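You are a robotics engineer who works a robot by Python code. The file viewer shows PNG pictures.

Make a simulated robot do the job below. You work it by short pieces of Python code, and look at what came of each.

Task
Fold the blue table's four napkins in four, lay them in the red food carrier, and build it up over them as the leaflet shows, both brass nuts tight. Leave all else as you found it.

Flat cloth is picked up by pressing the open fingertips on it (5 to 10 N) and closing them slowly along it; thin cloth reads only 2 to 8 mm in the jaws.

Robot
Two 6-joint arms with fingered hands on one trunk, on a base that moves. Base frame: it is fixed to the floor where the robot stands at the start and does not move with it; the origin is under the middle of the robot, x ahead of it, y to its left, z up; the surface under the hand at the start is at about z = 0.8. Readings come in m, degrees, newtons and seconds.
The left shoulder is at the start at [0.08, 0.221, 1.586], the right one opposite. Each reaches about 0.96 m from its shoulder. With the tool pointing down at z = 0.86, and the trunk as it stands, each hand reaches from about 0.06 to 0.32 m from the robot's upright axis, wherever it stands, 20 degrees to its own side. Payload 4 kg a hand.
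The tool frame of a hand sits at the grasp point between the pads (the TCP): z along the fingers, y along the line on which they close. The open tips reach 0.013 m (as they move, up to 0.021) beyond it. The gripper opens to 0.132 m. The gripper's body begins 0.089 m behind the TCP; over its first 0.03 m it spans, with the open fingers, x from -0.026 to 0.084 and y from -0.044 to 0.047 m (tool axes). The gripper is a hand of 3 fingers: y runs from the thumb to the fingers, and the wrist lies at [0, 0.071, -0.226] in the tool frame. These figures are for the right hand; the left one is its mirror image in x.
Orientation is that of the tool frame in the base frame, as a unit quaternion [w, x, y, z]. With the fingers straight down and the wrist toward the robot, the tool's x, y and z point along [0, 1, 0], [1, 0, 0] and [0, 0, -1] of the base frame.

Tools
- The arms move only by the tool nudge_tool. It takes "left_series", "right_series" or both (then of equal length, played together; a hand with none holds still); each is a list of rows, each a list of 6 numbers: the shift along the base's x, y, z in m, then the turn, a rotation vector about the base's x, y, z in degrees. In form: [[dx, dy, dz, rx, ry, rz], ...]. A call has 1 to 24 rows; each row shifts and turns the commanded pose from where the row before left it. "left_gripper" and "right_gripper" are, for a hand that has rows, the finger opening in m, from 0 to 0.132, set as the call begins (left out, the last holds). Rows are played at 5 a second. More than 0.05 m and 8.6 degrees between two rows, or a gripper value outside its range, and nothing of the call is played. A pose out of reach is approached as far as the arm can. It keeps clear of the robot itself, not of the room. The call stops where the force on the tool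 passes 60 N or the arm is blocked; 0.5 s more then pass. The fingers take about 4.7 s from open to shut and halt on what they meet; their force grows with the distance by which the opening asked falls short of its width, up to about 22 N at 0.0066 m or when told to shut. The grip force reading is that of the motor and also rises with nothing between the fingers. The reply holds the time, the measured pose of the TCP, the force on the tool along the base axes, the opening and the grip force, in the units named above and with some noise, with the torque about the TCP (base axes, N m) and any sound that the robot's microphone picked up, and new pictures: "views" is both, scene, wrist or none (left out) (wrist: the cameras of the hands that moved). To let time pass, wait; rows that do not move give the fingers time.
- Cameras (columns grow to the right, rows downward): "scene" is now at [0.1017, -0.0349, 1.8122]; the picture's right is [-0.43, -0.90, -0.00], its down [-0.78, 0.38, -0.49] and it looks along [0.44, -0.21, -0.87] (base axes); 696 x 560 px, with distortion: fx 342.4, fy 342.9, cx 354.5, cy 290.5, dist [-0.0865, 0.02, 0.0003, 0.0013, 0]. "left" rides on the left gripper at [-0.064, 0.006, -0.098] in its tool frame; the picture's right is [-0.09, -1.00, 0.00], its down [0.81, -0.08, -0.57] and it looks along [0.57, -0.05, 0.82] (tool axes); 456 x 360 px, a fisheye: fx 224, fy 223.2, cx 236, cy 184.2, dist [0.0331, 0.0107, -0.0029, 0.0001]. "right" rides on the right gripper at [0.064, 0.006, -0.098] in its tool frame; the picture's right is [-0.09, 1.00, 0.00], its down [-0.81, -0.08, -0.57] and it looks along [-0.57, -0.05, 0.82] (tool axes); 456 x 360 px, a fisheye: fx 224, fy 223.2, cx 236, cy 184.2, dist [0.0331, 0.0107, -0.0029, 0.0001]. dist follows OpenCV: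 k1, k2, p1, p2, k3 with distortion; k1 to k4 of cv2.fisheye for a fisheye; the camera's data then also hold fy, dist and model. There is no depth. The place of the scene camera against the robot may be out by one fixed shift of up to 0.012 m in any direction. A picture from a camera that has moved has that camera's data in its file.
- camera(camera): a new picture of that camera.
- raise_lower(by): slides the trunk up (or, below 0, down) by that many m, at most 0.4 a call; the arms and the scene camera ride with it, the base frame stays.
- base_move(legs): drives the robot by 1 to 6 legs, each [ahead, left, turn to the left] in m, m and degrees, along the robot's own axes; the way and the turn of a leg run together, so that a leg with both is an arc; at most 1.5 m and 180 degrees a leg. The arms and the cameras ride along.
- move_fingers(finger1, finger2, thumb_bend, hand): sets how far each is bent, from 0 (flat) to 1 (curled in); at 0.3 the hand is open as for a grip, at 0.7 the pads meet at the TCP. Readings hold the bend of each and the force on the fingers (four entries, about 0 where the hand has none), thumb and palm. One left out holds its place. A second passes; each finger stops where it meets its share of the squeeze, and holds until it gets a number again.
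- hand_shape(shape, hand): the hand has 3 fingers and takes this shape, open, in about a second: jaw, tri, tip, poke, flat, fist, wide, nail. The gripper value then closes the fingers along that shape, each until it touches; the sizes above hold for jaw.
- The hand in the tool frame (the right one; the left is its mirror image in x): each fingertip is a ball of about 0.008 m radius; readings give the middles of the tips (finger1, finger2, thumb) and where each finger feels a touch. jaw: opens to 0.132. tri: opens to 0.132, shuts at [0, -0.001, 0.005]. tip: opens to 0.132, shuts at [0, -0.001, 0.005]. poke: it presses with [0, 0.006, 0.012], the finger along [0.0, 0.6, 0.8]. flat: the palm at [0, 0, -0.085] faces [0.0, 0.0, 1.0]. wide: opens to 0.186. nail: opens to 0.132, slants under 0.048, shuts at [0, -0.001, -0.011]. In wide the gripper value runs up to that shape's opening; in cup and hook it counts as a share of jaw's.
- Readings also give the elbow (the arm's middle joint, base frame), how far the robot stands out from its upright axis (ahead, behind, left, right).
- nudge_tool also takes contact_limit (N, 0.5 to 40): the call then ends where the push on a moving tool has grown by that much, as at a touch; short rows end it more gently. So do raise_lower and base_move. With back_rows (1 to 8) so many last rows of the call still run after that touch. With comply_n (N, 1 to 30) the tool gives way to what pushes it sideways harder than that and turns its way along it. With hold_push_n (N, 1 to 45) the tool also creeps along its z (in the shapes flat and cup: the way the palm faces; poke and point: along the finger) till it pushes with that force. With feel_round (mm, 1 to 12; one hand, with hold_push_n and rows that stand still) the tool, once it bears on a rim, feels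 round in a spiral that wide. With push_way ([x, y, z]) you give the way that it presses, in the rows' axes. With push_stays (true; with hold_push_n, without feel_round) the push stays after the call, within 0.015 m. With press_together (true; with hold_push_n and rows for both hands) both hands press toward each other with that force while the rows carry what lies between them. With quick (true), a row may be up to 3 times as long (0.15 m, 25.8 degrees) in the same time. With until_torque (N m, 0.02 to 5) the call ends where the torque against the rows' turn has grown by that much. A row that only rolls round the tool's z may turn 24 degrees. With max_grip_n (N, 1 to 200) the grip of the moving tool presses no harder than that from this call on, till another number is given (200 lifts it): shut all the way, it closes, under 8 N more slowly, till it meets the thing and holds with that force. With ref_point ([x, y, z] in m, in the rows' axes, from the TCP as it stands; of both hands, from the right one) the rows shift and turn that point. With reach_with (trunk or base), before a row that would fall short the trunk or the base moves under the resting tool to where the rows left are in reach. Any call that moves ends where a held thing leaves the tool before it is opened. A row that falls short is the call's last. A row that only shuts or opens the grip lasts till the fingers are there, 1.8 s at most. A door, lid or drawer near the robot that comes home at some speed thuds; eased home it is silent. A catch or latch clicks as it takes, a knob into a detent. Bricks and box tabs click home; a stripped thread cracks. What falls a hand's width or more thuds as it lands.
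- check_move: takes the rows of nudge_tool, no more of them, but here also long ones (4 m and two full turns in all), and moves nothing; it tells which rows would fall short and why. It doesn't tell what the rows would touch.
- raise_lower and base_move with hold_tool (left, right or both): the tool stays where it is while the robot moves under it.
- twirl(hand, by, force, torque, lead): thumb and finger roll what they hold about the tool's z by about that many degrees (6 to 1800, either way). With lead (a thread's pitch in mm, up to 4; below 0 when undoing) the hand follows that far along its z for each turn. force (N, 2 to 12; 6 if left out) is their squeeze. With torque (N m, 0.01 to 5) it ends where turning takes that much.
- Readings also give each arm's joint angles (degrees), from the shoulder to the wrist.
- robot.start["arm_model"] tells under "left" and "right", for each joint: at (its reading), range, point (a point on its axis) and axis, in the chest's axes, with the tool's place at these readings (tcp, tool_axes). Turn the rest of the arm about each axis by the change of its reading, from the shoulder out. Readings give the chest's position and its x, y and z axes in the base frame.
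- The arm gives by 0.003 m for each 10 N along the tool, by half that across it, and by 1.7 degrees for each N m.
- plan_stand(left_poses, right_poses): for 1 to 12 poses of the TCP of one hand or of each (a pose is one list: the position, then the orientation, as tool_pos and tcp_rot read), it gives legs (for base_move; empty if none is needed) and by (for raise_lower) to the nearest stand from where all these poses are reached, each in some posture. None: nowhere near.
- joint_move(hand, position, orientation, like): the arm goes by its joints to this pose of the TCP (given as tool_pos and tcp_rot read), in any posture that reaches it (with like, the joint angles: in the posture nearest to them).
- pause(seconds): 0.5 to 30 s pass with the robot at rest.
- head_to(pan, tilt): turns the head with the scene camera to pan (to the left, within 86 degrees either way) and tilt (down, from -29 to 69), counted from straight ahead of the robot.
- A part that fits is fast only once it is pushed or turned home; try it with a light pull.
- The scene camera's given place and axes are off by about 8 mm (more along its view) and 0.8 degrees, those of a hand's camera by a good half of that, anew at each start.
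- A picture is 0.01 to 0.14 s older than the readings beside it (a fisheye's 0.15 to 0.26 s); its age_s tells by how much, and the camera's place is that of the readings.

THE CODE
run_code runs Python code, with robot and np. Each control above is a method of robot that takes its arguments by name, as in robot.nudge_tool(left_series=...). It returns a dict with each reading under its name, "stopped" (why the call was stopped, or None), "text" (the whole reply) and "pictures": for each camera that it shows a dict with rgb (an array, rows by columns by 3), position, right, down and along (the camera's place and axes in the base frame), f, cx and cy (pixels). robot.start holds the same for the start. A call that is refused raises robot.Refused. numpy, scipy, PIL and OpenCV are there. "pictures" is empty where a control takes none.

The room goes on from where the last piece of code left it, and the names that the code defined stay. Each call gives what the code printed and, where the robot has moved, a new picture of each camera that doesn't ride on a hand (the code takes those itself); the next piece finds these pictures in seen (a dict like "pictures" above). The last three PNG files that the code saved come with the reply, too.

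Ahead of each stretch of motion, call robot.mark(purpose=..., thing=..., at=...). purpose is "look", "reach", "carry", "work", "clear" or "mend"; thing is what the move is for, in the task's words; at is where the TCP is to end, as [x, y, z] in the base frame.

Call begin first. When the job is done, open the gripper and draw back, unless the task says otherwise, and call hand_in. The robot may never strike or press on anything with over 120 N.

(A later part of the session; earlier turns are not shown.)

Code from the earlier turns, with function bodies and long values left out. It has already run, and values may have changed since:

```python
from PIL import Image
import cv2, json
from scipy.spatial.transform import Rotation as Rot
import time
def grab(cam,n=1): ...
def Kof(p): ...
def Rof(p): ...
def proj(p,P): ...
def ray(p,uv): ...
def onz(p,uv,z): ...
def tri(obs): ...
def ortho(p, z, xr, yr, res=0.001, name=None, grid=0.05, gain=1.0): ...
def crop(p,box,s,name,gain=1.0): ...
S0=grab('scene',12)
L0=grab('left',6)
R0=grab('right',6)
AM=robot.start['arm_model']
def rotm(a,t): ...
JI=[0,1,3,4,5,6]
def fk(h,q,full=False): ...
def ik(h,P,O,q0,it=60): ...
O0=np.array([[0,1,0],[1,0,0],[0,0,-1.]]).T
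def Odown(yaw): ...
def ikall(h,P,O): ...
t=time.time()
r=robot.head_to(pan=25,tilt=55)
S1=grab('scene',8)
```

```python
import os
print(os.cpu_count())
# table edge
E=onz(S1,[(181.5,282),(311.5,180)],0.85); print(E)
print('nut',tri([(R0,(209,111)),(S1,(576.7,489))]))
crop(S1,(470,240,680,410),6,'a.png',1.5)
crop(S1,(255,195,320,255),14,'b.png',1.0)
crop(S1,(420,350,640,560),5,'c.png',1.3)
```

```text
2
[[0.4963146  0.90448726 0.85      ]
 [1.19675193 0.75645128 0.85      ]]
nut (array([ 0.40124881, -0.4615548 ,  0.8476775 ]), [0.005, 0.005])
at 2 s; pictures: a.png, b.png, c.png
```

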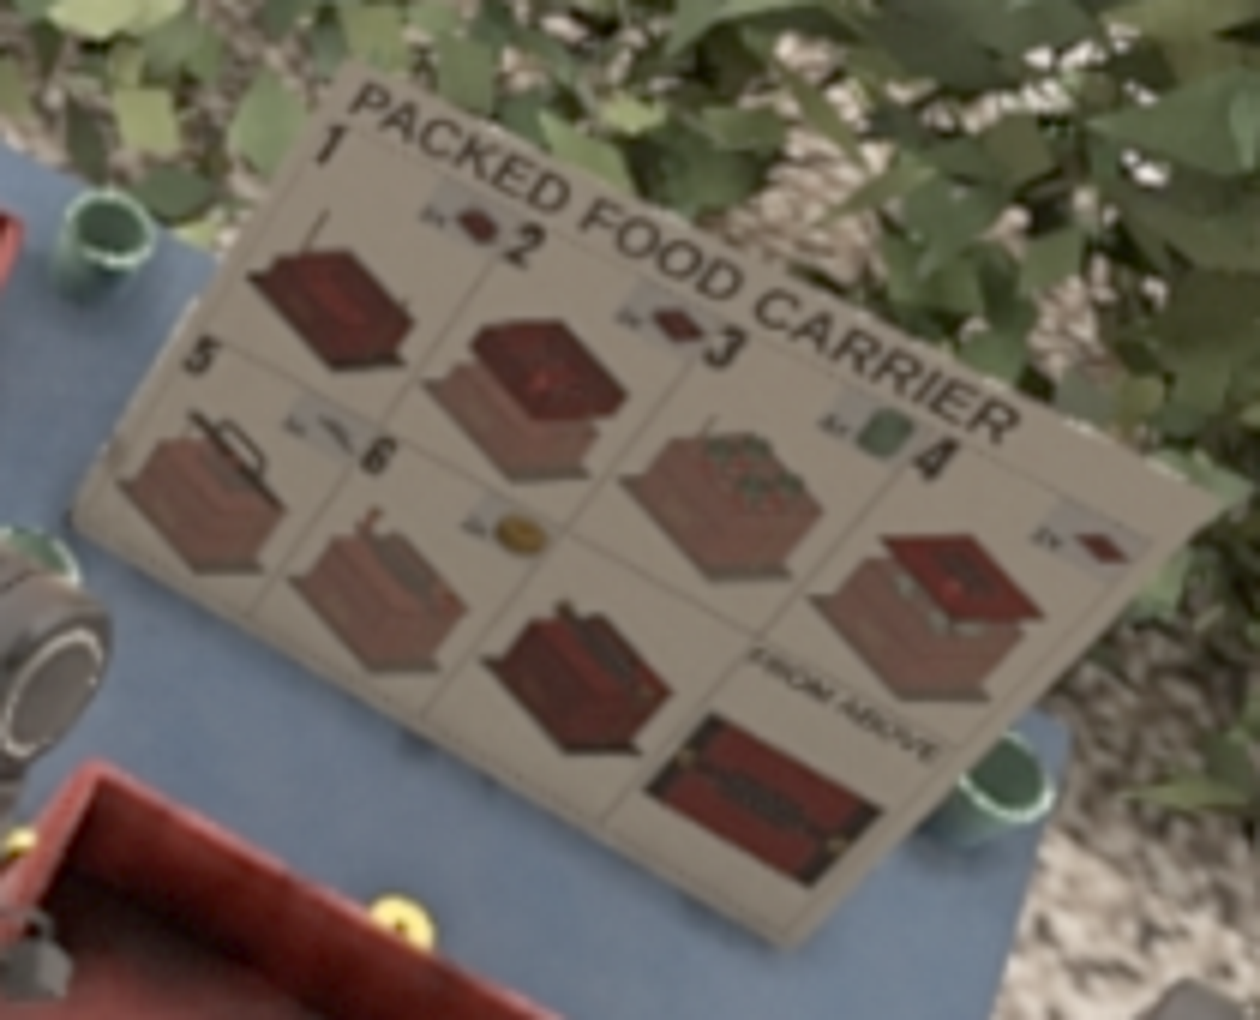

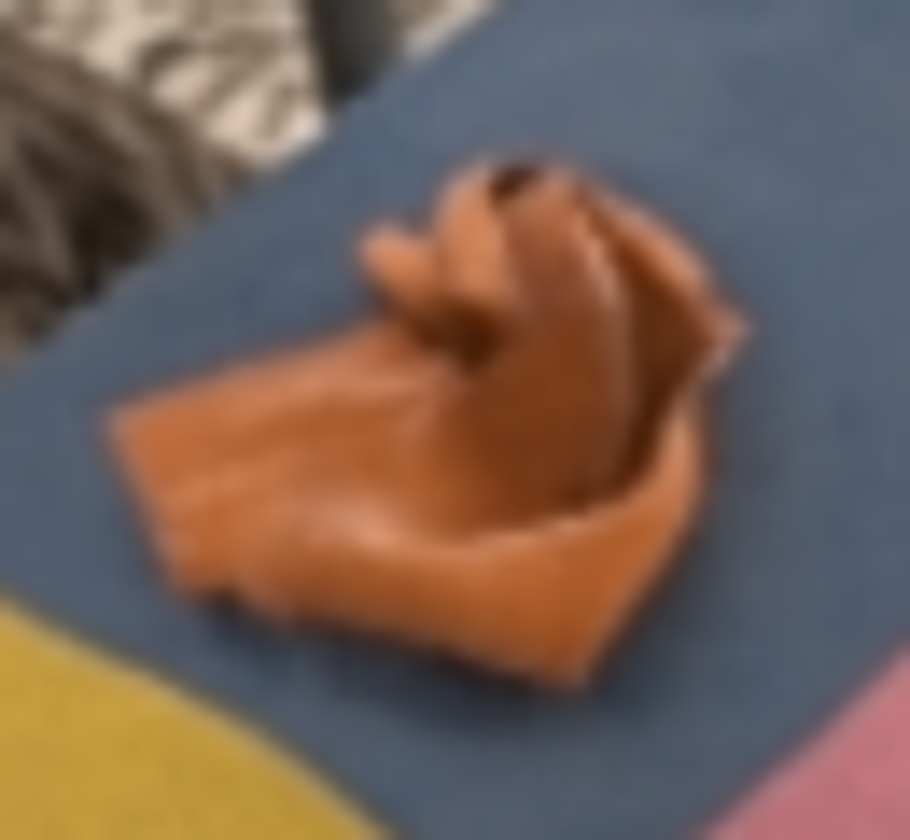

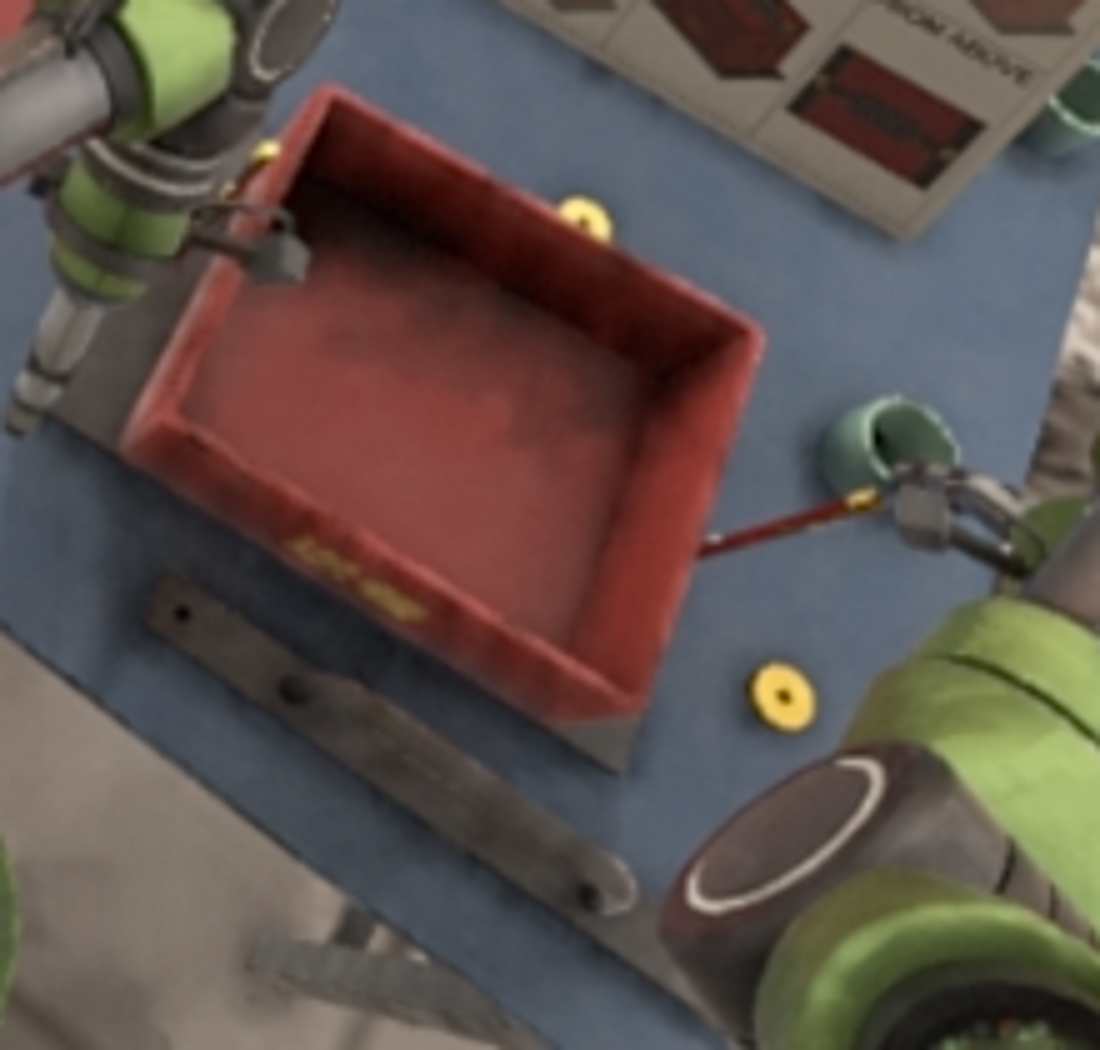

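```python
from scipy.spatial.transform import Slerp
TH=np.radians(-12.3); RT=rotm([0,0,1],TH)   # table frame (u away, v left) -> base
def B(u,v=None,z=None):
    a=np.array([u,v,z],float) if v is not None else np.asarray(u,float)
    return a@RT.T
def T(P): return np.asarray(P,float)@RT
def OT(yaw,pitch=0,roll=0):
    # yaw about z; pitch>0: fingers point away (+u); roll>0: fingers point to the left (+v); table frame -> base
    return RT@rotm([1,0,0],np.radians(roll))@rotm([0,1,0],-np.radians(pitch))@Odown(yaw)
ST={}
def upd(r):
    for k,v in r.items():
        if k not in('pictures','text'): ST[k]=v
    return r
upd(r)
def q2m(q): return Rot.from_quat([q[1],q[2],q[3],q[0]]).as_matrix()
def m2q(m):
    q=Rot.from_matrix(m).as_quat(); return [float(q[3]),float(q[0]),float(q[1]),float(q[2])]
def pose(h): return np.array(ST[h+'_tool_pos'],float),q2m(ST[h+'_tcp_rot'])
def show(r=None,hs=('left','right')):
    if r is not None: print('stopped:',r.get('stopped'),'t',r.get('time_s'), {k:v for k,v in r.items() if k not in robot.start and k!='taken'})
    for h in hs:
        P,O=pose(h)
        print(h,'T',np.round(T(P),4),'z',np.round(T(O[:,2]),2),'y',np.round(T(O[:,1]),2),'F',np.round(T(ST[h+'_ft_force']),1),'w',ST[h+'_width'],'g',ST[h+'_grip_force'],'ff',ST[h+'_finger forces'],'q',np.round(np.array(ST[h+'_joint angles'])[JI]).astype(int))
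def dense(start,wps,blend=0.0,m=60):
    Ps=[start[0]];Os=[start[1]];seg=[0.0]
    for k,(P,O) in enumerate(wps):
        P0,O0_=Ps[-1],Os[-1]
        if O is None: O=O0_
        if P is None: P=P0
        rv=Rot.from_matrix(O@O0_.T).as_rotvec()
        for i in range(1,m+1):
            Ps.append(P0+(P-P0)*i/m); Os.append(Rot.from_rotvec(rv*i/m).as_matrix()@O0_)
    return np.array(Ps),np.array(Os)
def plan(L=None,R=None,step=0.04,ang=7.5,ease=True,n=None,starts=None):
    D={}
    for h,w in (('left',L),('right',R)):
        if w is not None: D[h]=dense(starts[h] if starts else pose(h),w)
    c=None
    for h,(Ps,Os) in D.items():
        dp=np.linalg.norm(np.diff(Ps,axis=0),axis=1)/step
        da=np.degrees(Rot.from_matrix(Os[1:]@Os[:-1].transpose(0,2,1)).magnitude())/ang
        ci=np.maximum(dp,da); c=ci if c is None else np.maximum(c,ci)
    s=np.r_[0,np.cumsum(c+1e-9)]
    if n is None:
        n=max(1,int(np.ceil(s[-1]+(1.0 if ease and s[-1]>1.5 else 0))))
    w=np.ones(n)
    if ease and n>=3: w[0]=w[-1]=0.5
    ts=np.r_[0,np.cumsum(w)]/w.sum()*s[-1]
    idx=np.interp(ts,s,np.arange(len(s)))
    out={}
    for h,(Ps,Os) in D.items():
        P=np.array([np.interp(idx,np.arange(len(s)),Ps[:,k]) for k in range(3)]).T
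        O=Slerp(np.arange(len(s)),Rot.from_matrix(Os))(np.clip(idx,0,len(s)-1))
        rows=np.c_[np.diff(P,axis=0),np.degrees((O[1:]*O[:-1].inv()).as_rotvec())]
        out[h]=dict(rows=np.round(rows,5).tolist(),P=P,O=O.as_matrix())
    return out
def chest(): return np.array(ST['chest position'],float),np.array(ST['chest axes'],float).T
def simq(pl,ch=None,q0=None,verbose=True):
    cp,cR=ch if ch else chest(); res={}
    for h,d in pl.items():
        q=np.array(q0[h] if q0 else ST[h+'_joint angles'],float); qs=[];es=[]
        for P,O in zip(d['P'],d['O']):
            q,e=ik(h,cR.T@(P-cp),cR.T@O,q,25); qs.append(q.copy()); es.append(e)
        qs=np.array(qs); res[h]=qs[-1]
        if verbose: print(h,'n',len(qs)-1,'maxerr %.4f at %d'%(max(es),int(np.argmax(es))),'min',qs[:,JI].min(0).round().astype(int),'max',qs[:,JI].max(0).round().astype(int),'end',qs[-1,JI].round().astype(int))
    return res
def check(pl):
    r=robot.check_move(**{h+'_series':d['rows'][:24] for h,d in pl.items()}); print(r['text'][:700]); return r
def run(pl,lg=None,rg=None,tail=0,**kw):
    rows={h:d['rows']+[[0]*6]*tail for h,d in pl.items()}
    n=len(next(iter(rows.values()))); k=int(np.ceil(n/24)); m=int(np.ceil(n/k))
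    for i in range(0,n,m):
        a={h+'_series':x[i:i+m] for h,x in rows.items()}
        if i==0:
            if lg is not None: a['left_gripper']=lg
            if rg is not None: a['right_gripper']=rg
        r=upd(robot.nudge_tool(**a,**kw))
        if r['stopped']: break
    return r
def mark(purpose,thing,at): robot.mark(purpose=purpose,thing=thing,at=[round(float(x),3) for x in at])
for yaw,seed in ((90,[0,0,0,70,40,-80,80]),(-135,[-20,0,0,70,-40,-70,-100]),(180,[-10,0,0,70,-15,-50,-155])):
  for dz in (-0.735,-0.65,-0.55,-0.45):
    s=''
    for x in (0.25,0.35,0.45,0.5,0.55,0.6,0.65,0.7,0.75,0.8):
        q,e=ik('left',np.array([x,0.11,dz]),Odown(yaw),seed,40)
        s+=' %.2f:'%x+('(%d,%d,%d)'%(q[3],q[5],q[6]) if e<1e-3 else '-')
    print(yaw,dz,s)
```

```text
90 -0.735  0.25:(95,-65,86) 0.35:(85,-71,85) 0.45:(69,-72,83) 0.50:(58,-71,81) 0.55:(42,-68,77) 0.60:- 0.65:- 0.70:- 0.75:- 0.80:-
90 -0.65  0.25:(113,-75,95) 0.35:(103,-82,94) 0.45:(88,-84,93) 0.50:(79,-83,92) 0.55:(68,-82,89) 0.60:(53,-78,86) 0.65:(28,-71,78) 0.70:- 0.75:- 0.80:-
90 -0.55  0.25:(130,-88,105) 0.35:(119,-95,105) 0.45:(105,-97,104) 0.50:(96,-96,102) 0.55:(86,-95,100) 0.60:(74,-92,98) 0.65:(60,-88,94) 0.70:(38,-81,87) 0.75:- 0.80:-
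90 -0.45  0.25:(145,-102,117) 0.35:(133,-109,117) 0.45:(117,-110,115) 0.50:(108,-109,113) 0.55:(98,-107,111) 0.60:(87,-104,108) 0.65:(74,-101,104) 0.70:(58,-95,99) 0.75:(32,-86,91) 0.80:-
-135 -0.735  0.25:(93,-80,-71) 0.35:(85,-71,-85) 0.45:(72,-65,-92) 0.50:(63,-62,-94) 0.55:(50,-58,-93) 0.60:(29,-50,-87) 0.65:- 0.70:- 0.75:- 0.80:-
-135 -0.65  0.25:(110,-90,-80) 0.35:(103,-82,-95) 0.45:(91,-77,-103) 0.50:(83,-74,-105) 0.55:(73,-71,-105) 0.60:(61,-67,-105) 0.65:(44,-61,-102) 0.70:- 0.75:- 0.80:-
-135 -0.55  0.25:(128,-103,-90) 0.35:(120,-95,-105) 0.45:(107,-90,-113) 0.50:(100,-87,-115) 0.55:(91,-84,-116) 0.60:(80,-81,-116) 0.65:(68,-76,-115) 0.70:(52,-70,-112) 0.75:(18,-57,-102) 0.80:-
-135 -0.45  0.25:- 0.35:(133,-109,-118) 0.45:(120,-103,-124) 0.50:(112,-100,-125) 0.55:(103,-97,-125) 0.60:(93,-93,-125) 0.65:(82,-89,-124) 0.70:(68,-84,-122) 0.75:(50,-76,-118) 0.80:-
180 -0.735  0.25:(97,-46,-108) 0.35:(90,-39,-133) 0.45:(78,-37,-146) 0.50:(70,-35,-150) 0.55:(60,-33,-152) 0.60:(46,-28,-152) 0.65:- 0.70:- 0.75:- 0.80:-
180 -0.65  0.25:(114,-56,-118) 0.35:(108,-51,-141) 0.45:(97,-51,-153) 0.50:(89,-50,-156) 0.55:(81,-48,-159) 0.60:(70,-46,-160) 0.65:(57,-41,-161) 0.70:(36,-33,-159) 0.75:- 0.80:-
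180 -0.55  0.25:(132,-69,-128) 0.35:(125,-67,-149) 0.45:(113,-67,-158) 0.50:(106,-66,-161) 0.55:(98,-65,-163) 0.60:(88,-62,-164) 0.65:(77,-59,-165) 0.70:(63,-54,-165) 0.75:(44,-46,-165) 0.80:-
180 -0.45  0.25:- 0.35:(139,-85,-155) 0.45:(126,-84,-162) 0.50:(118,-83,-164) 0.55:(110,-81,-166) 0.60:(100,-78,-167) 0.65:(90,-74,-168) 0.70:(77,-69,-168) 0.75:(62,-63,-168) 0.80:(41,-53,-167)
at 2 s; pictures: none, as the robot has not moved
```

```python
def OB(yaw,pitch=0): return rotm([0,1,0],-np.radians(pitch))@Odown(yaw)
pl=plan(L=[(np.array([0.414,-0.02,0.99]),OB(5,14)),(np.array([0.425,0.04,1.07]),OB(38,16)),(np.array([0.45,0.2,1.10]),OB(90,0))],
        R=[(np.array([0.42,-0.495,0.99]),OB(-5,14)),(np.array([0.425,-0.48,1.09]),OB(-38,18)),(np.array([0.45,-0.2,1.10]),OB(-90,0))])
simq(pl); c=check(pl)
```

```text
left n 15 maxerr 0.0124 at 3 min [ -34   -1   64   20 -115   36] max [   8   18  115   44 -114  102] end [   8    2  114   44 -114  102]
right n 15 maxerr 0.1962 at 8 min [   8    2   63  -22 -115  -38] max [  43   18  114   44 -114  102] end [   8    2  114   44 -114  102]
left hand would fall short: row 1, 2, 4 (row 1: joint 5 at its end (1 is at the shoulder); short by 0.01 m and 2.0 degrees; another posture of the arm reaches the last pose; with reach_with the robot looks for a place from which the rows are in reach)
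right hand would fall short: row 1, 2, 3, 4, 5, 6, 7, 8, 9, 10, 11, 12, 13, 14, 15 (row 1: joint 5 at its end (1 is at the shoulder); short by 0.01 m and 2.0 degrees; another posture of the arm reaches the last pose; with reach_with the robot looks for a place from which the rows are in reach)
left fingertips at the last pose, as now bent (base frame): [[0.461, 0.275, 1.095], [0.437, 0.275, 1.095], [0.449, 0.126, 1.096]]
right fingertips at the
at 2 s; pictures: scene
```

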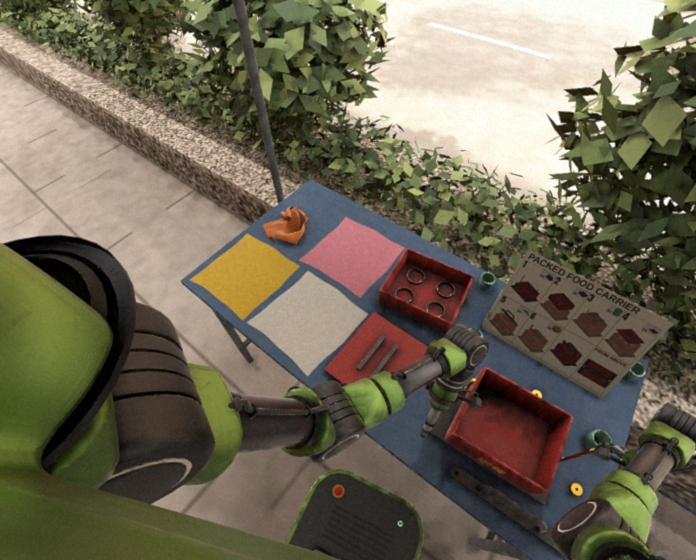

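```python
pl=plan(L=[(np.array([0.42,-0.02,0.99]),OB(8,20)),(np.array([0.44,0.04,1.07]),OB(35,28)),(np.array([0.46,0.2,1.10]),OB(90,15))],
        R=[(np.array([0.425,-0.495,0.99]),OB(-3,22)),(np.array([0.44,-0.48,1.09]),OB(-28,42)),(np.array([0.46,-0.2,1.10]),OB(-90,15))])
simq(pl); c=check(pl); print(c.keys())
```

```text
left n 18 maxerr 0.0007 at 1 min [ -34   -7   64   17 -115   36] max [   9   18  121   43 -103   90] end [   9   -6  121   43 -103   90]
right n 18 maxerr 0.0513 at 11 min [   9   -6   63  -22 -115  -40] max [  49   18  121   43 -103   90] end [   9   -6  121   43 -103   90]
right hand would fall short: row 6, 7, 8, 9, 10, 11, 12, 13, 14, 15, 16, 17, 18 (row 6: joint 5 at its end (1 is at the shoulder); short by 0.025 m and 7.0 degrees; another posture of the arm reaches the last pose; with reach_with the robot looks for a place from which the rows are in reach)
left fingertips at the last pose, as now bent (base frame): [[0.472, 0.274, 1.099], [0.448, 0.274, 1.093], [0.46, 0.125, 1.096]]
right fingertips at the last pose, as now bent (base frame): [[0.472, -0.273, 1.099], [0.449, -0.273, 1.093], [0.46, -0.124, 1.097]]
dict_keys(['stopped', 'text', 'right hand would fall short', 'left fingertips at the last pose, as now bent (base frame)', 'right fingertips at the last pose, as now bent (base frame)', 'pictures'])
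at 2 s; pictures: scene
```

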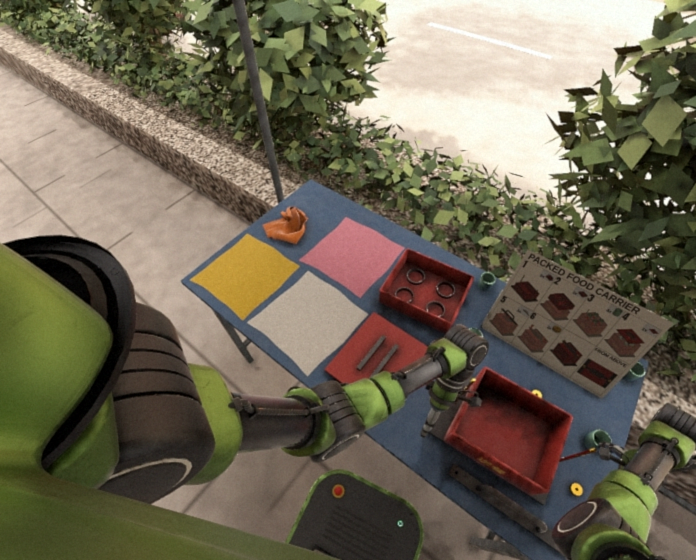

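```python
def OD(yaw,tilt=0,az=0):   # base frame; fingers tilt toward azimuth az
    ax=np.array([np.sin(np.radians(az)),-np.cos(np.radians(az)),0]); return rotm(ax,np.radians(tilt))@Odown(yaw)
pl=plan(L=[(np.array([0.42,-0.02,0.99]),OB(8,20)),(np.array([0.44,0.04,1.07]),OB(35,28)),(np.array([0.46,0.2,1.10]),OB(90,15))],
        R=[(np.array([0.43,-0.50,0.99]),OD(-3,22,-32)),(np.array([0.45,-0.49,1.09]),OD(-25,42,-38)),(np.array([0.46,-0.2,1.10]),OB(-90,15))])
simq(pl); c=check(pl)
if 'fall short' not in c['text']:
    mark('reach','white napkin',B(0.58,0.527,1.10))
    r=run(pl,lg=0.03,rg=0.03); show(r)
```

```text
left n 18 maxerr 0.0007 at 1 min [ -35   -7   64   18 -115   36] max [   9   18  121   43 -103   90] end [   9   -6  121   43 -103   90]
right n 18 maxerr 0.0543 at 12 min [   9   -6   63  -22 -115  -36] max [  34   18  121   43 -103   90] end [   9   -6  121   43 -103   90]
right hand would fall short: row 9, 10, 11, 12, 13, 14, 15, 16, 17 (row 9: joint 5 at its end (1 is at the shoulder); short by 0.01 m and 3.0 degrees; another posture of the arm reaches the last pose; with reach_with the robot looks for a place from which the rows are in reach)
left fingertips at the last pose, as now bent (base frame): [[0.472, 0.274, 1.099], [0.449, 0.274, 1.093], [0.46, 0.125, 1.096]]
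right fingertips at the last pose, as now bent (base frame): [[0.472, -0.273, 1.099], [0.449, -0.273, 1.093], [0.46, -0.124, 1.097]]
at 2 s; pictures: scene
```

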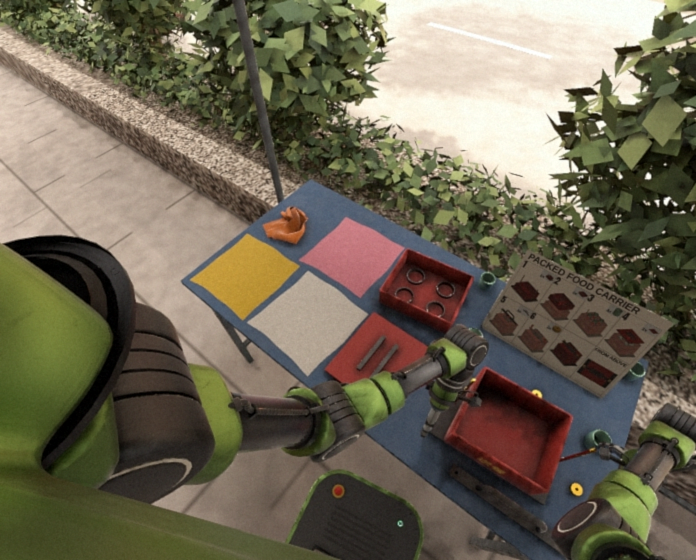

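```python
pl=plan(L=[(np.array([0.42,-0.02,0.99]),OB(8,20)),(np.array([0.44,0.04,1.07]),OB(35,28)),(np.array([0.45,0.12,1.095]),OB(65,28)),(np.array([0.46,0.2,1.10]),OB(90,20))],
        R=[(np.array([0.43,-0.50,0.99]),OD(-3,22,-32)),(np.array([0.45,-0.49,1.09]),OD(-25,42,-38)),(np.array([0.46,-0.36,1.10]),OD(-65,38,-22)),(np.array([0.46,-0.2,1.10]),OB(-90,20))])
simq(pl); c=check(pl)
if 'fall short' not in c['text']:
    mark('reach','white napkin',B(0.58,0.527,1.10))
    r=run(pl,lg=0.03,rg=0.03); show(r)
```

```text
left n 19 maxerr 0.0007 at 1 min [ -35  -11   64   17 -115   36] max [  9  18 124  43 -98  86] end [  9  -9 123  43 -99  86]
right n 19 maxerr 0.0000 at 2 min [   9   -9   63  -22 -115  -36] max [ 34  18 123  43 -98  86] end [  9  -9 123  43 -98  86]
every row is in reach
left fingertips at the last pose, as now bent (base frame): [[0.472, 0.275, 1.1], [0.449, 0.275, 1.092], [0.46, 0.126, 1.096]]
right fingertips at the last pose, as now bent (base frame): [[0.472, -0.273, 1.1], [0.449, -0.273, 1.092], [0.46, -0.124, 1.097]]
stopped: None t 5.9 {"left joints allow a turn about the tool's z of": [20.0, -80.0], "right joints allow a turn about the tool's z of": [80.0, -20.0]}
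left T [0.4058 0.2942 1.1004] z [ 0.33  0.08 -0.94] y [-0.21  0.98  0.  ] F [ 1.2 -1.1 -2.1] w 0.0294 g 0.0 ff [0.0, 0.1, 0.0, 0.0, 0.1, 0.0] q [ 10  -9 123  43 -99  86]
right T [ 0.491  -0.0961  1.1004] z [ 0.33  0.07 -0.94] y [ 0.21 -0.98 -0.  ] F [ 0.4  0.5 -0.9] w 0.0294 g 0.0 ff [0.0, 0.0, 0.1, 0.0, 0.0, 0.0] q [  9  -9 123  43 -98  86]
at 6 s; pictures: scene
```

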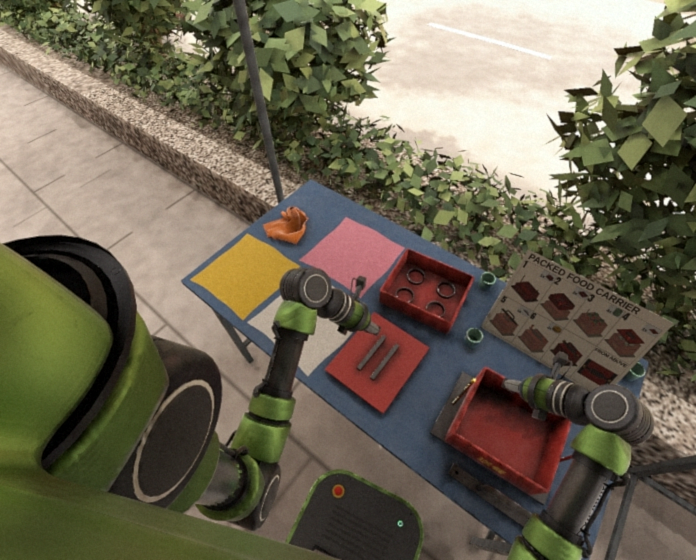

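```python
S2=grab('scene',8); L2=grab('left',6); R2=grab('right',6)
crop(L2,(0,0,456,360),3,'a.png'); crop(R2,(0,0,456,360),3,'b.png'); crop(S2,(310,230,610,500),4,'c.png',1.2)
print(L2['position'],R2['position'],S2['position'])
```

```text
[0.4857 0.2068 1.2144] [ 0.4857 -0.2052  1.2148] [0.1082 0.0358 1.8202]
at 6 s; pictures: a.png, b.png, c.png
```

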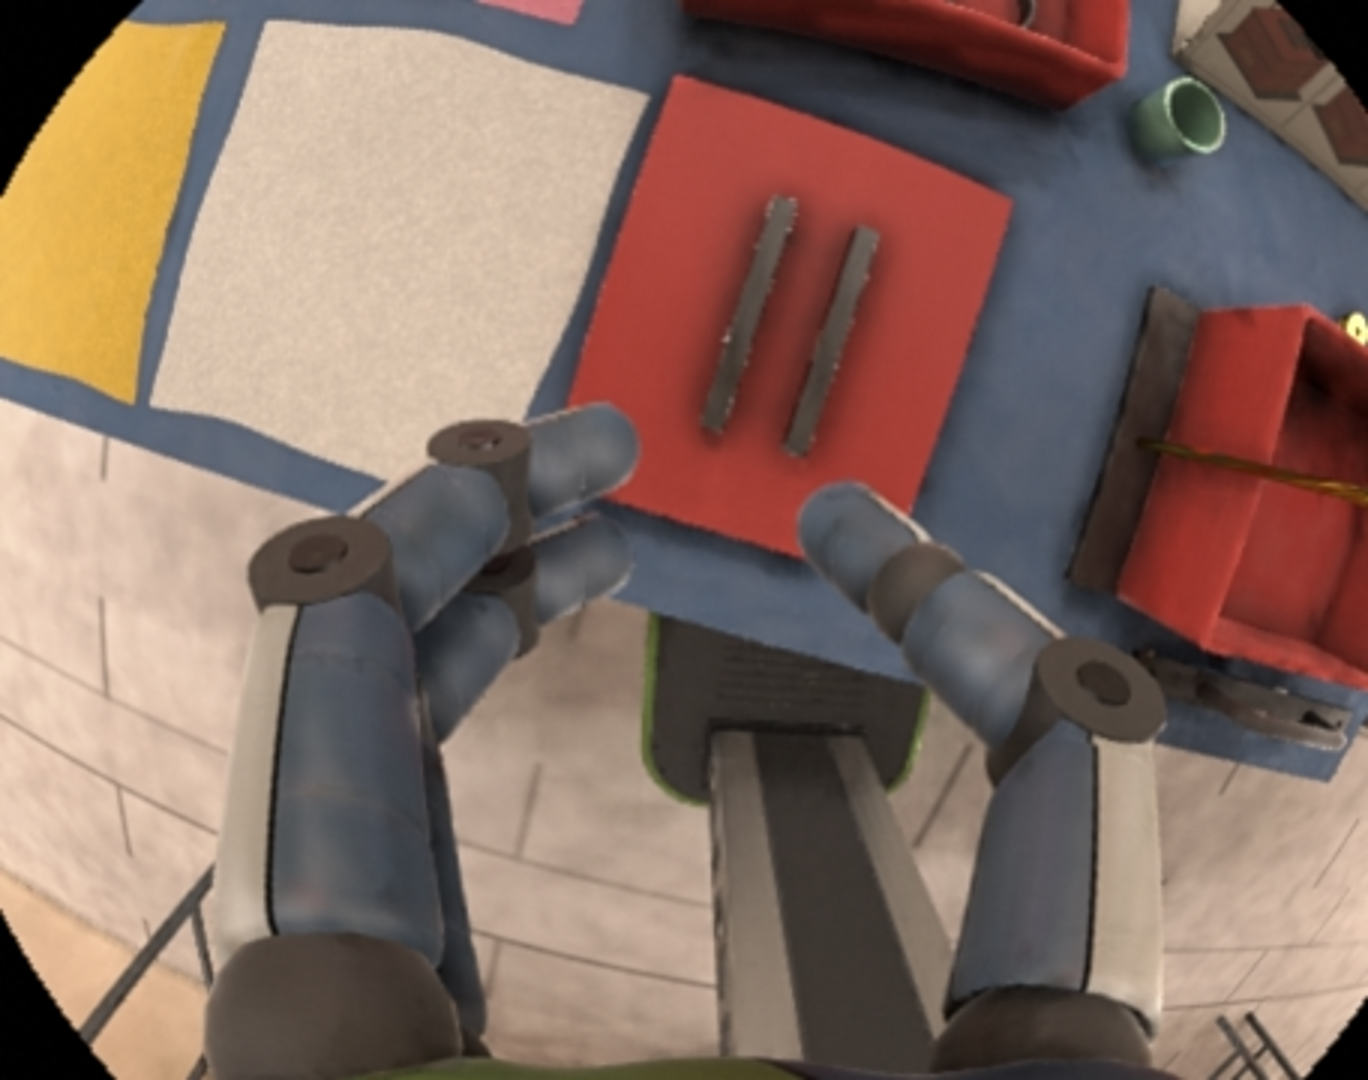

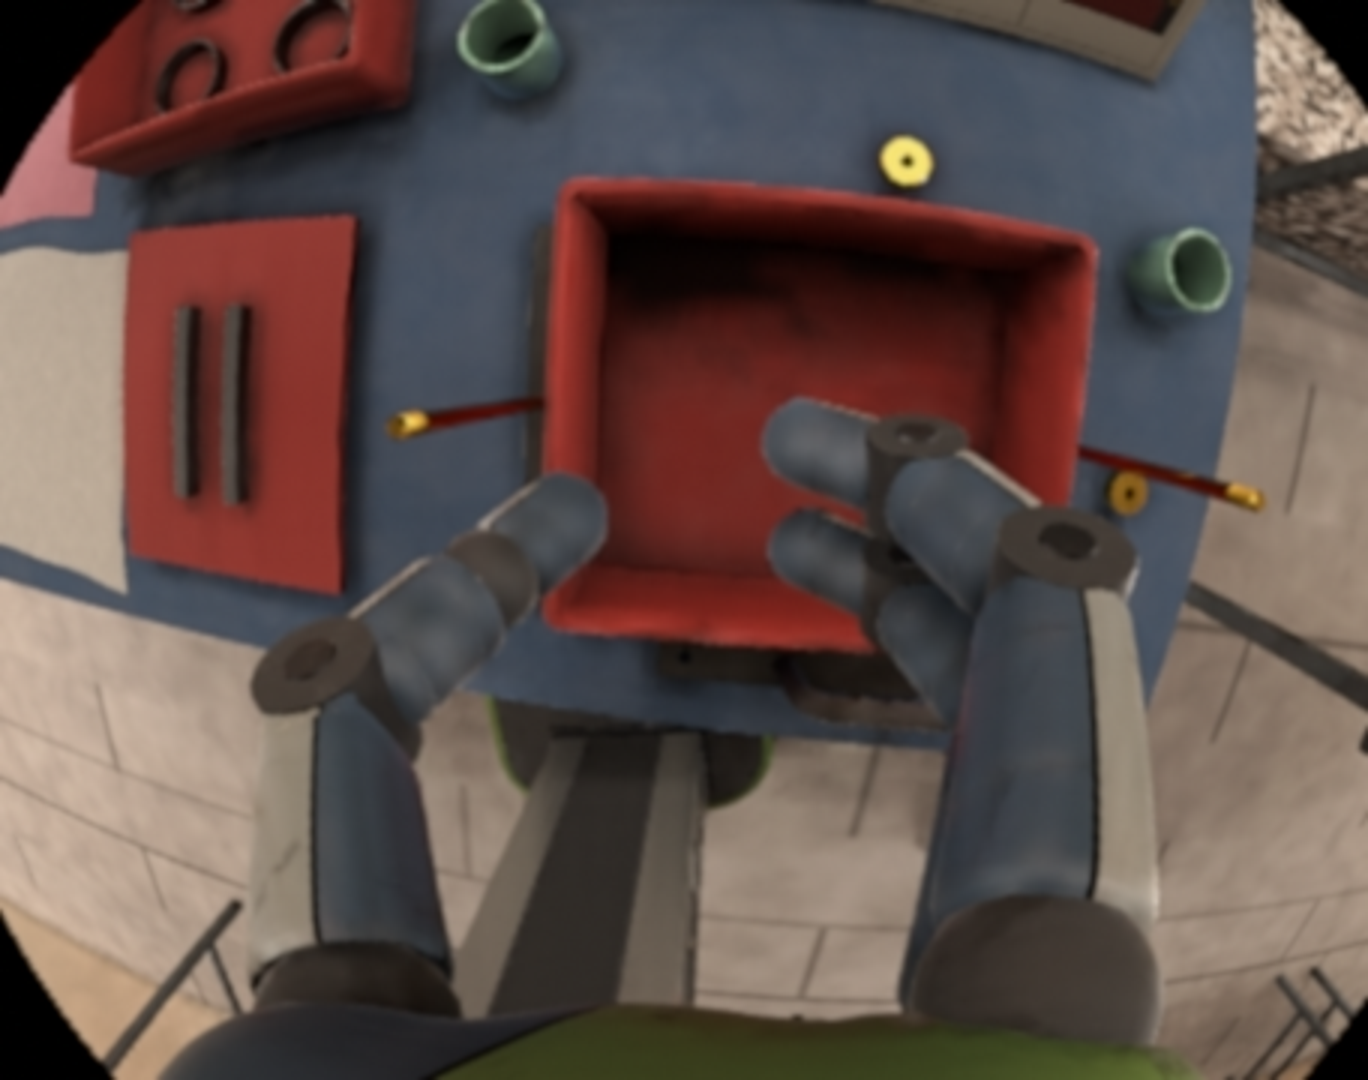

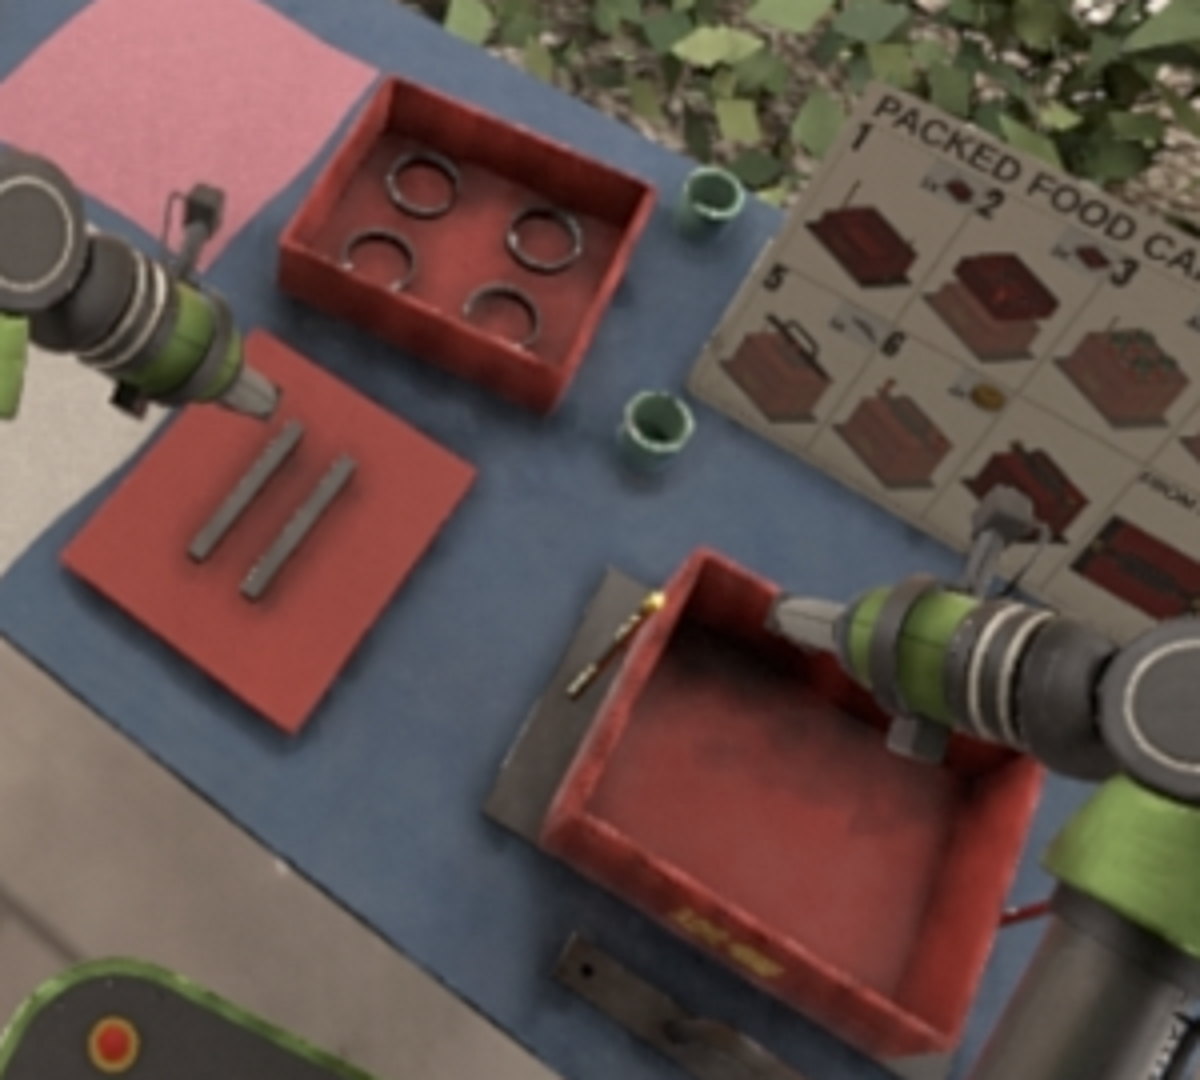

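```python
from scipy.optimize import least_squares
for p,c in ((S0,'scene'),(S1,'scene'),(S2,'scene'),(L0,'left'),(L2,'left'),(R0,'right'),(R2,'right')): p['cam']=c
CAL={c:np.zeros(6) for c in ('scene','left','right')}
def cal(p,x=None):
    x=CAL[p['cam']] if x is None else x
    raw=p.get('raw',p); Rm=Rof(raw); q=dict(p); q['raw']=raw
    q['position']=np.asarray(raw['position'])+x[3:]@Rm
    U,_,Vt=np.linalg.svd(Rm); Rn=Rot.from_rotvec(x[:3]).as_matrix()@(U@Vt)
    q['right'],q['down'],q['along']=Rn; return q
def px(X,Y,s=3,x0=0,y0=0): return (x0+(X+0.5)/s-0.5,y0+(Y+0.5)/s-0.5)
l2=lambda X,Y:(L2,px(X,Y)); r2=lambda X,Y:(R2,px(X,Y)); s2=lambda X,Y:(S2,px(X,Y,4,310,230)); s1=lambda X,Y:(S1,px(X,Y,2)); s1c=lambda X,Y:(S1,px(X,Y,5,420,350))
l0=lambda X,Y:(L0,px(X,Y,2)); r0=lambda X,Y:(R0,px(X-912,Y,2)); s0=lambda X,Y:(S0,px(X,Y,4,170,190)); s0n=lambda X,Y:(S0,px(X,Y,4,0,230))
OBS={'lidFL':[l2(676,74),r2(131,233),s2(258,329),s0(131,553)],
'lidFR':[l2(1015,201),r2(357,215),s2(477,470)],
'lidNR':[r2(341,594),s2(292,736),l0(530,415),s0(447,820)],
'lidNL':[r2(128,553),s2(61,560),s0(146,882)],
't_wFR':[l2(649,94),s1(736,626),s0n(805,417)],'t_wFL':[l2(265,20),s1(616,541),s0n(449,474)],'t_wNL':[l2(149,406),s1(495,645),s0n(390,865)],'t_wNR':[r2(127,596),s1(616,751),l0(474,586)],
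't_yNR':[l2(136,404),s1(487,640),s0n(368,876)],'t_yFR':[l2(224,23),s1(599,533),s0n(404,488)],'t_pNR':[l2(575,24),r2(93,216),s1(723,595),s0n(728,394)],
'plFL':[l2(1153,286),s2(611,567)],'plNL':[l2(1069,580),s2(485,810),l0(560,181),s0(625,727)],
'nut1':[r2(907,161),l2(1358,327),s1c(584,222)],'nut2':[r2(1129,493),r0(1330,222),s1c(783,695)],
'barL':[r2(684,655),s2(587,970),l0(732,20),s0(785,752)],'cup1':[l2(1196,116),r2(503,35),s2(657,422)],
'rodLb':[l2(1140,444),s2(571,694),l0(345,92)],'rodLt':[r2(398,424),s2(657,598),s0(586,469)],
't_NRc':[l2(1331,781),r0(1037,322)],
'boxFL':[r2(563,180),l2(1306,305),s2(702,548),s0(597,402)],'boxFR':[r2(1096,238),s1c(766,331),s0(918,320)]}
TIPS=[]
def addtip(p,h,i,uv,st=None):
    st=st or ST; P=np.array(st[h+'_tool_pos']); O=q2m(st[h+'_tcp_rot']); TIPS.append((p,P+O@np.array(st[h+'_fingertips'][i]),uv))
for h,p in (('left',L2),('right',R2)):
    P,O=pose(h); print(h,ST[h+'_fingertips'],proj(p,P+np.array(ST[h+'_fingertips'])@O.T)*3+1)
def BA(verbose=True):
    names=list(OBS); X0=[tri([(cal(p),uv) for p,uv in OBS[n]])[0] for n in names]
    cs=['scene','left','right']; sig={'scene':[0.009]*3+[0.006,0.006,0.01],'left':[0.005]*3+[0.003]*3,'right':[0.005]*3+[0.003]*3}
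    def f(x):
        C={c:x[6*i:6*i+6] for i,c in enumerate(cs)}; zt=x[18]; X=x[19:].reshape(-1,3); res=[]; cache={}
        def g(p):
            if id(p) not in cache: cache[id(p)]=cal(p,C[p['cam']])
            return cache[id(p)]
        for n,P in zip(names,X):
            for p,uv in OBS[n]: res+=list((proj(g(p),P)[0]-uv)/0.7)
            if n.startswith('t_'): res.append((P[2]-zt)/0.001)
        for p,P,uv in TIPS: res+=list((proj(g(p),P)[0]-uv)/2.0)
        for c in cs: res+=list(C[c]/sig[c])
        return np.array(res)
    s=least_squares(f,np.r_[np.concatenate([CAL[c] for c in cs]),0.85,np.ravel(X0)],loss='soft_l1',x_scale=0.01)
    for i,c in enumerate(cs): CAL[c]=s.x[6*i:6*i+6]; print(c,np.degrees(CAL[c][:3]).round(2),CAL[c][3:].round(4))
    print('zt',s.x[18],'rms',np.sqrt(np.mean(s.fun**2)))
    PT={n:P for n,P in zip(names,s.x[19:].reshape(-1,3))}
    if verbose:
        for n,P in PT.items(): print(n,T(P).round(4),[round(float(np.linalg.norm(proj(cal(p),P)[0]-uv)),1) for p,uv in OBS[n]])
    return PT
PT=BA()
```

```text
left [[-0.0129, 0.0238, 0.0046], [0.0119, 0.0225, 0.0048], [0.0, -0.0249, 0.004]] [[577.09376338 443.12622092]
 [585.63693388 560.35081235]
 [844.27140936 529.84136557]]
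right [[0.012, 0.0229, 0.0049], [-0.0123, 0.0239, 0.0053], [0.0003, -0.0241, 0.0038]] [[830.93756843 447.11229861]
 [835.02144895 559.3939712 ]
 [573.98955342 528.44094357]]
scene [0.74 0.28 0.54] [-0.0026  0.0074 -0.001 ]
left [ 0.22 -0.11  0.23] [-0.0031 -0.0011  0.0006]
right [-0.19 -0.24  0.09] [ 0.0037  0.0011 -0.0039]
zt 0.8011462565439094 rms 0.6175585106777376
lidFL [0.6045 0.3711 0.8146] [0.2, 0.1, 0.9, 0.6]
lidFR [0.6043 0.151  0.8162] [0.3, 0.4, 0.4]
lidNR [0.3452 0.1504 0.8139] [0.7, 0.8, 0.2, 0.3]
lidNL [0.346  0.3675 0.8192] [1.0, 1.5, 0.2]
t_wFR [0.5927 0.3849 0.8011] [0.3, 0.6, 0.6]
t_wFL [0.6044 0.6748 0.8012] [0.3, 0.2, 0.5]
t_wNL [0.3123 0.6911 0.8012] [0.3, 0.8, 0.2]
t_wNR [0.3004 0.3997 0.8013] [0.7, 0.2, 0.3]
t_yNR [0.3096 0.7072 0.801 ] [0.4, 0.2, 0.7]
t_yFR [0.6004 0.7125 0.8012] [0.3, 0.4, 0.6]
t_pNR [0.628  0.4452 0.801 ] [0.3, 0.9, 1.1, 0.4]
plFL [0.6016 0.0268 0.8058] [0.1, 0.2]
plNL [0.384  0.013  0.8097] [0.7, 0.8, 0.3, 0.7]
nut1 [ 0.6698 -0.1894  0.8165] [0.6, 1.1, 0.2]
nut2 [ 0.4901 -0.3782  0.8167] [0.3, 0.3, 0.4]
barL [ 0.3372 -0.0959  0.8116] [0.3, 0.9, 0.7, 1.5]
cup1 [0.7119 0.0548 0.8486] [0.5, 0.3, 0.5]
rodLb [0.4912 0.0015 0.8121] [0.4, 1.0, 0.3]
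rodLt [0.4944 0.0013 1.0204] [0.1, 0.5, 0.7]
t_NRc [ 0.2826 -0.4627  0.8011] [1.2, 0.3]
boxFL [ 0.6023 -0.0144  0.9126] [0.3, 0.2, 0.8, 0.3]
boxFR [ 0.6199 -0.2698  0.9095] [0.0, 0.3, 0.3]
at 6 s; pictures: none, as the robot has not moved
```

```python
ZT=0.801
def tr(*obs): 
    X,e=tri([(cal(p),uv) for p,uv in obs]); return X,e
print('column',tr(l2(711,731),r2(553,741)),tr(l2(862,735),r2(698,738)))
def leg_to(u,v,hd=0.0):
    x,y,h=ST['robot x, y, heading']; g=B(u,v,0)[:2]-[x,y]; dth=np.radians(np.degrees(TH)+hd-h)
    d=rotm([0,0,1],-np.radians(h)-dth/2)[:2,:2]@g
    if abs(dth)>1e-4: d*=(dth/2)/np.sin(dth/2)
    return [round(float(d[0]),4),round(float(d[1]),4),round(float(np.degrees(dth)),2)]
def where():
    x,y,h=ST['robot x, y, heading']; print('base',T([x,y,0])[:2].round(4),'hd',round(h-np.degrees(TH),2),'chest z',ST['chest position'][2])
def snap(c,n=5):
    p=grab(c,n); p['cam']=c; p['st']=dict(ST); return cal(p)
def tview(p,z,ur,vr,res=0.001,name=None,grid=0.05,gain=1.0,pts=None):
    q=dict(p)
    for k in('position','right','down','along'): q[k]=T(p[k])
    return ortho(q,z,ur,vr,res,name,grid,gain)
lg=leg_to(0.03,0.54); print(lg)
mark('reach','white napkin',B(0.49,0.74,0.95))
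r=upd(robot.base_move(legs=[lg])); print(r['stopped']); where()
if not r['stopped']:
    r=upd(robot.raise_lower(by=-0.15)); print(r['stopped']); where()
    r=upd(robot.head_to(pan=0,tilt=62)); show(r)
    S3=snap('scene'); L3=snap('left'); R3=snap('right')
    tview(S3,ZT,(0.2,1.05),(0.1,1.05),0.001,'a.png'); tview(L3,ZT,(0.25,0.7),(0.35,1.05),0.0006,'b.png'); tview(R3,ZT,(0.25,0.7),(0.1,0.8),0.0006,'c.png')
```

```text
column (array([-0.06756287,  0.12635959,  0.26903353]), [0.0007, 0.0007]) (array([-0.05535582, -0.11827941,  0.28980511]), [0.0054, 0.0054])
[0.087, 0.5367, -12.2]
None
base [0.0304 0.5332] hd 0.7 chest z 1.5858
None
base [0.0304 0.5333] hd 0.7 chest z 1.4357
stopped: None t 13.2 {}
left T [0.4857 0.7395 0.9506] z [ 0.34  0.01 -0.94] y [-0.02  1.    0.  ] F [ 0.3 -1.1 -1.9] w 0.0294 g 0.1 ff [0.0, 0.1, 0.1, 0.1, 0.0, 0.0] q [  9  -9 123  43 -98  86]
right T [0.4914 0.3404 0.9506] z [ 0.34  0.   -0.94] y [ 0.01 -1.   -0.  ] F [ 0.1  0.2 -0.2] w 0.0294 g 0.0 ff [0.1, 0.0, 0.0, 0.0, 0.1, 0.1] q [  9  -9 123  43 -98  86]
at 13 s; pictures: scene, a.png, b.png, c.png
```

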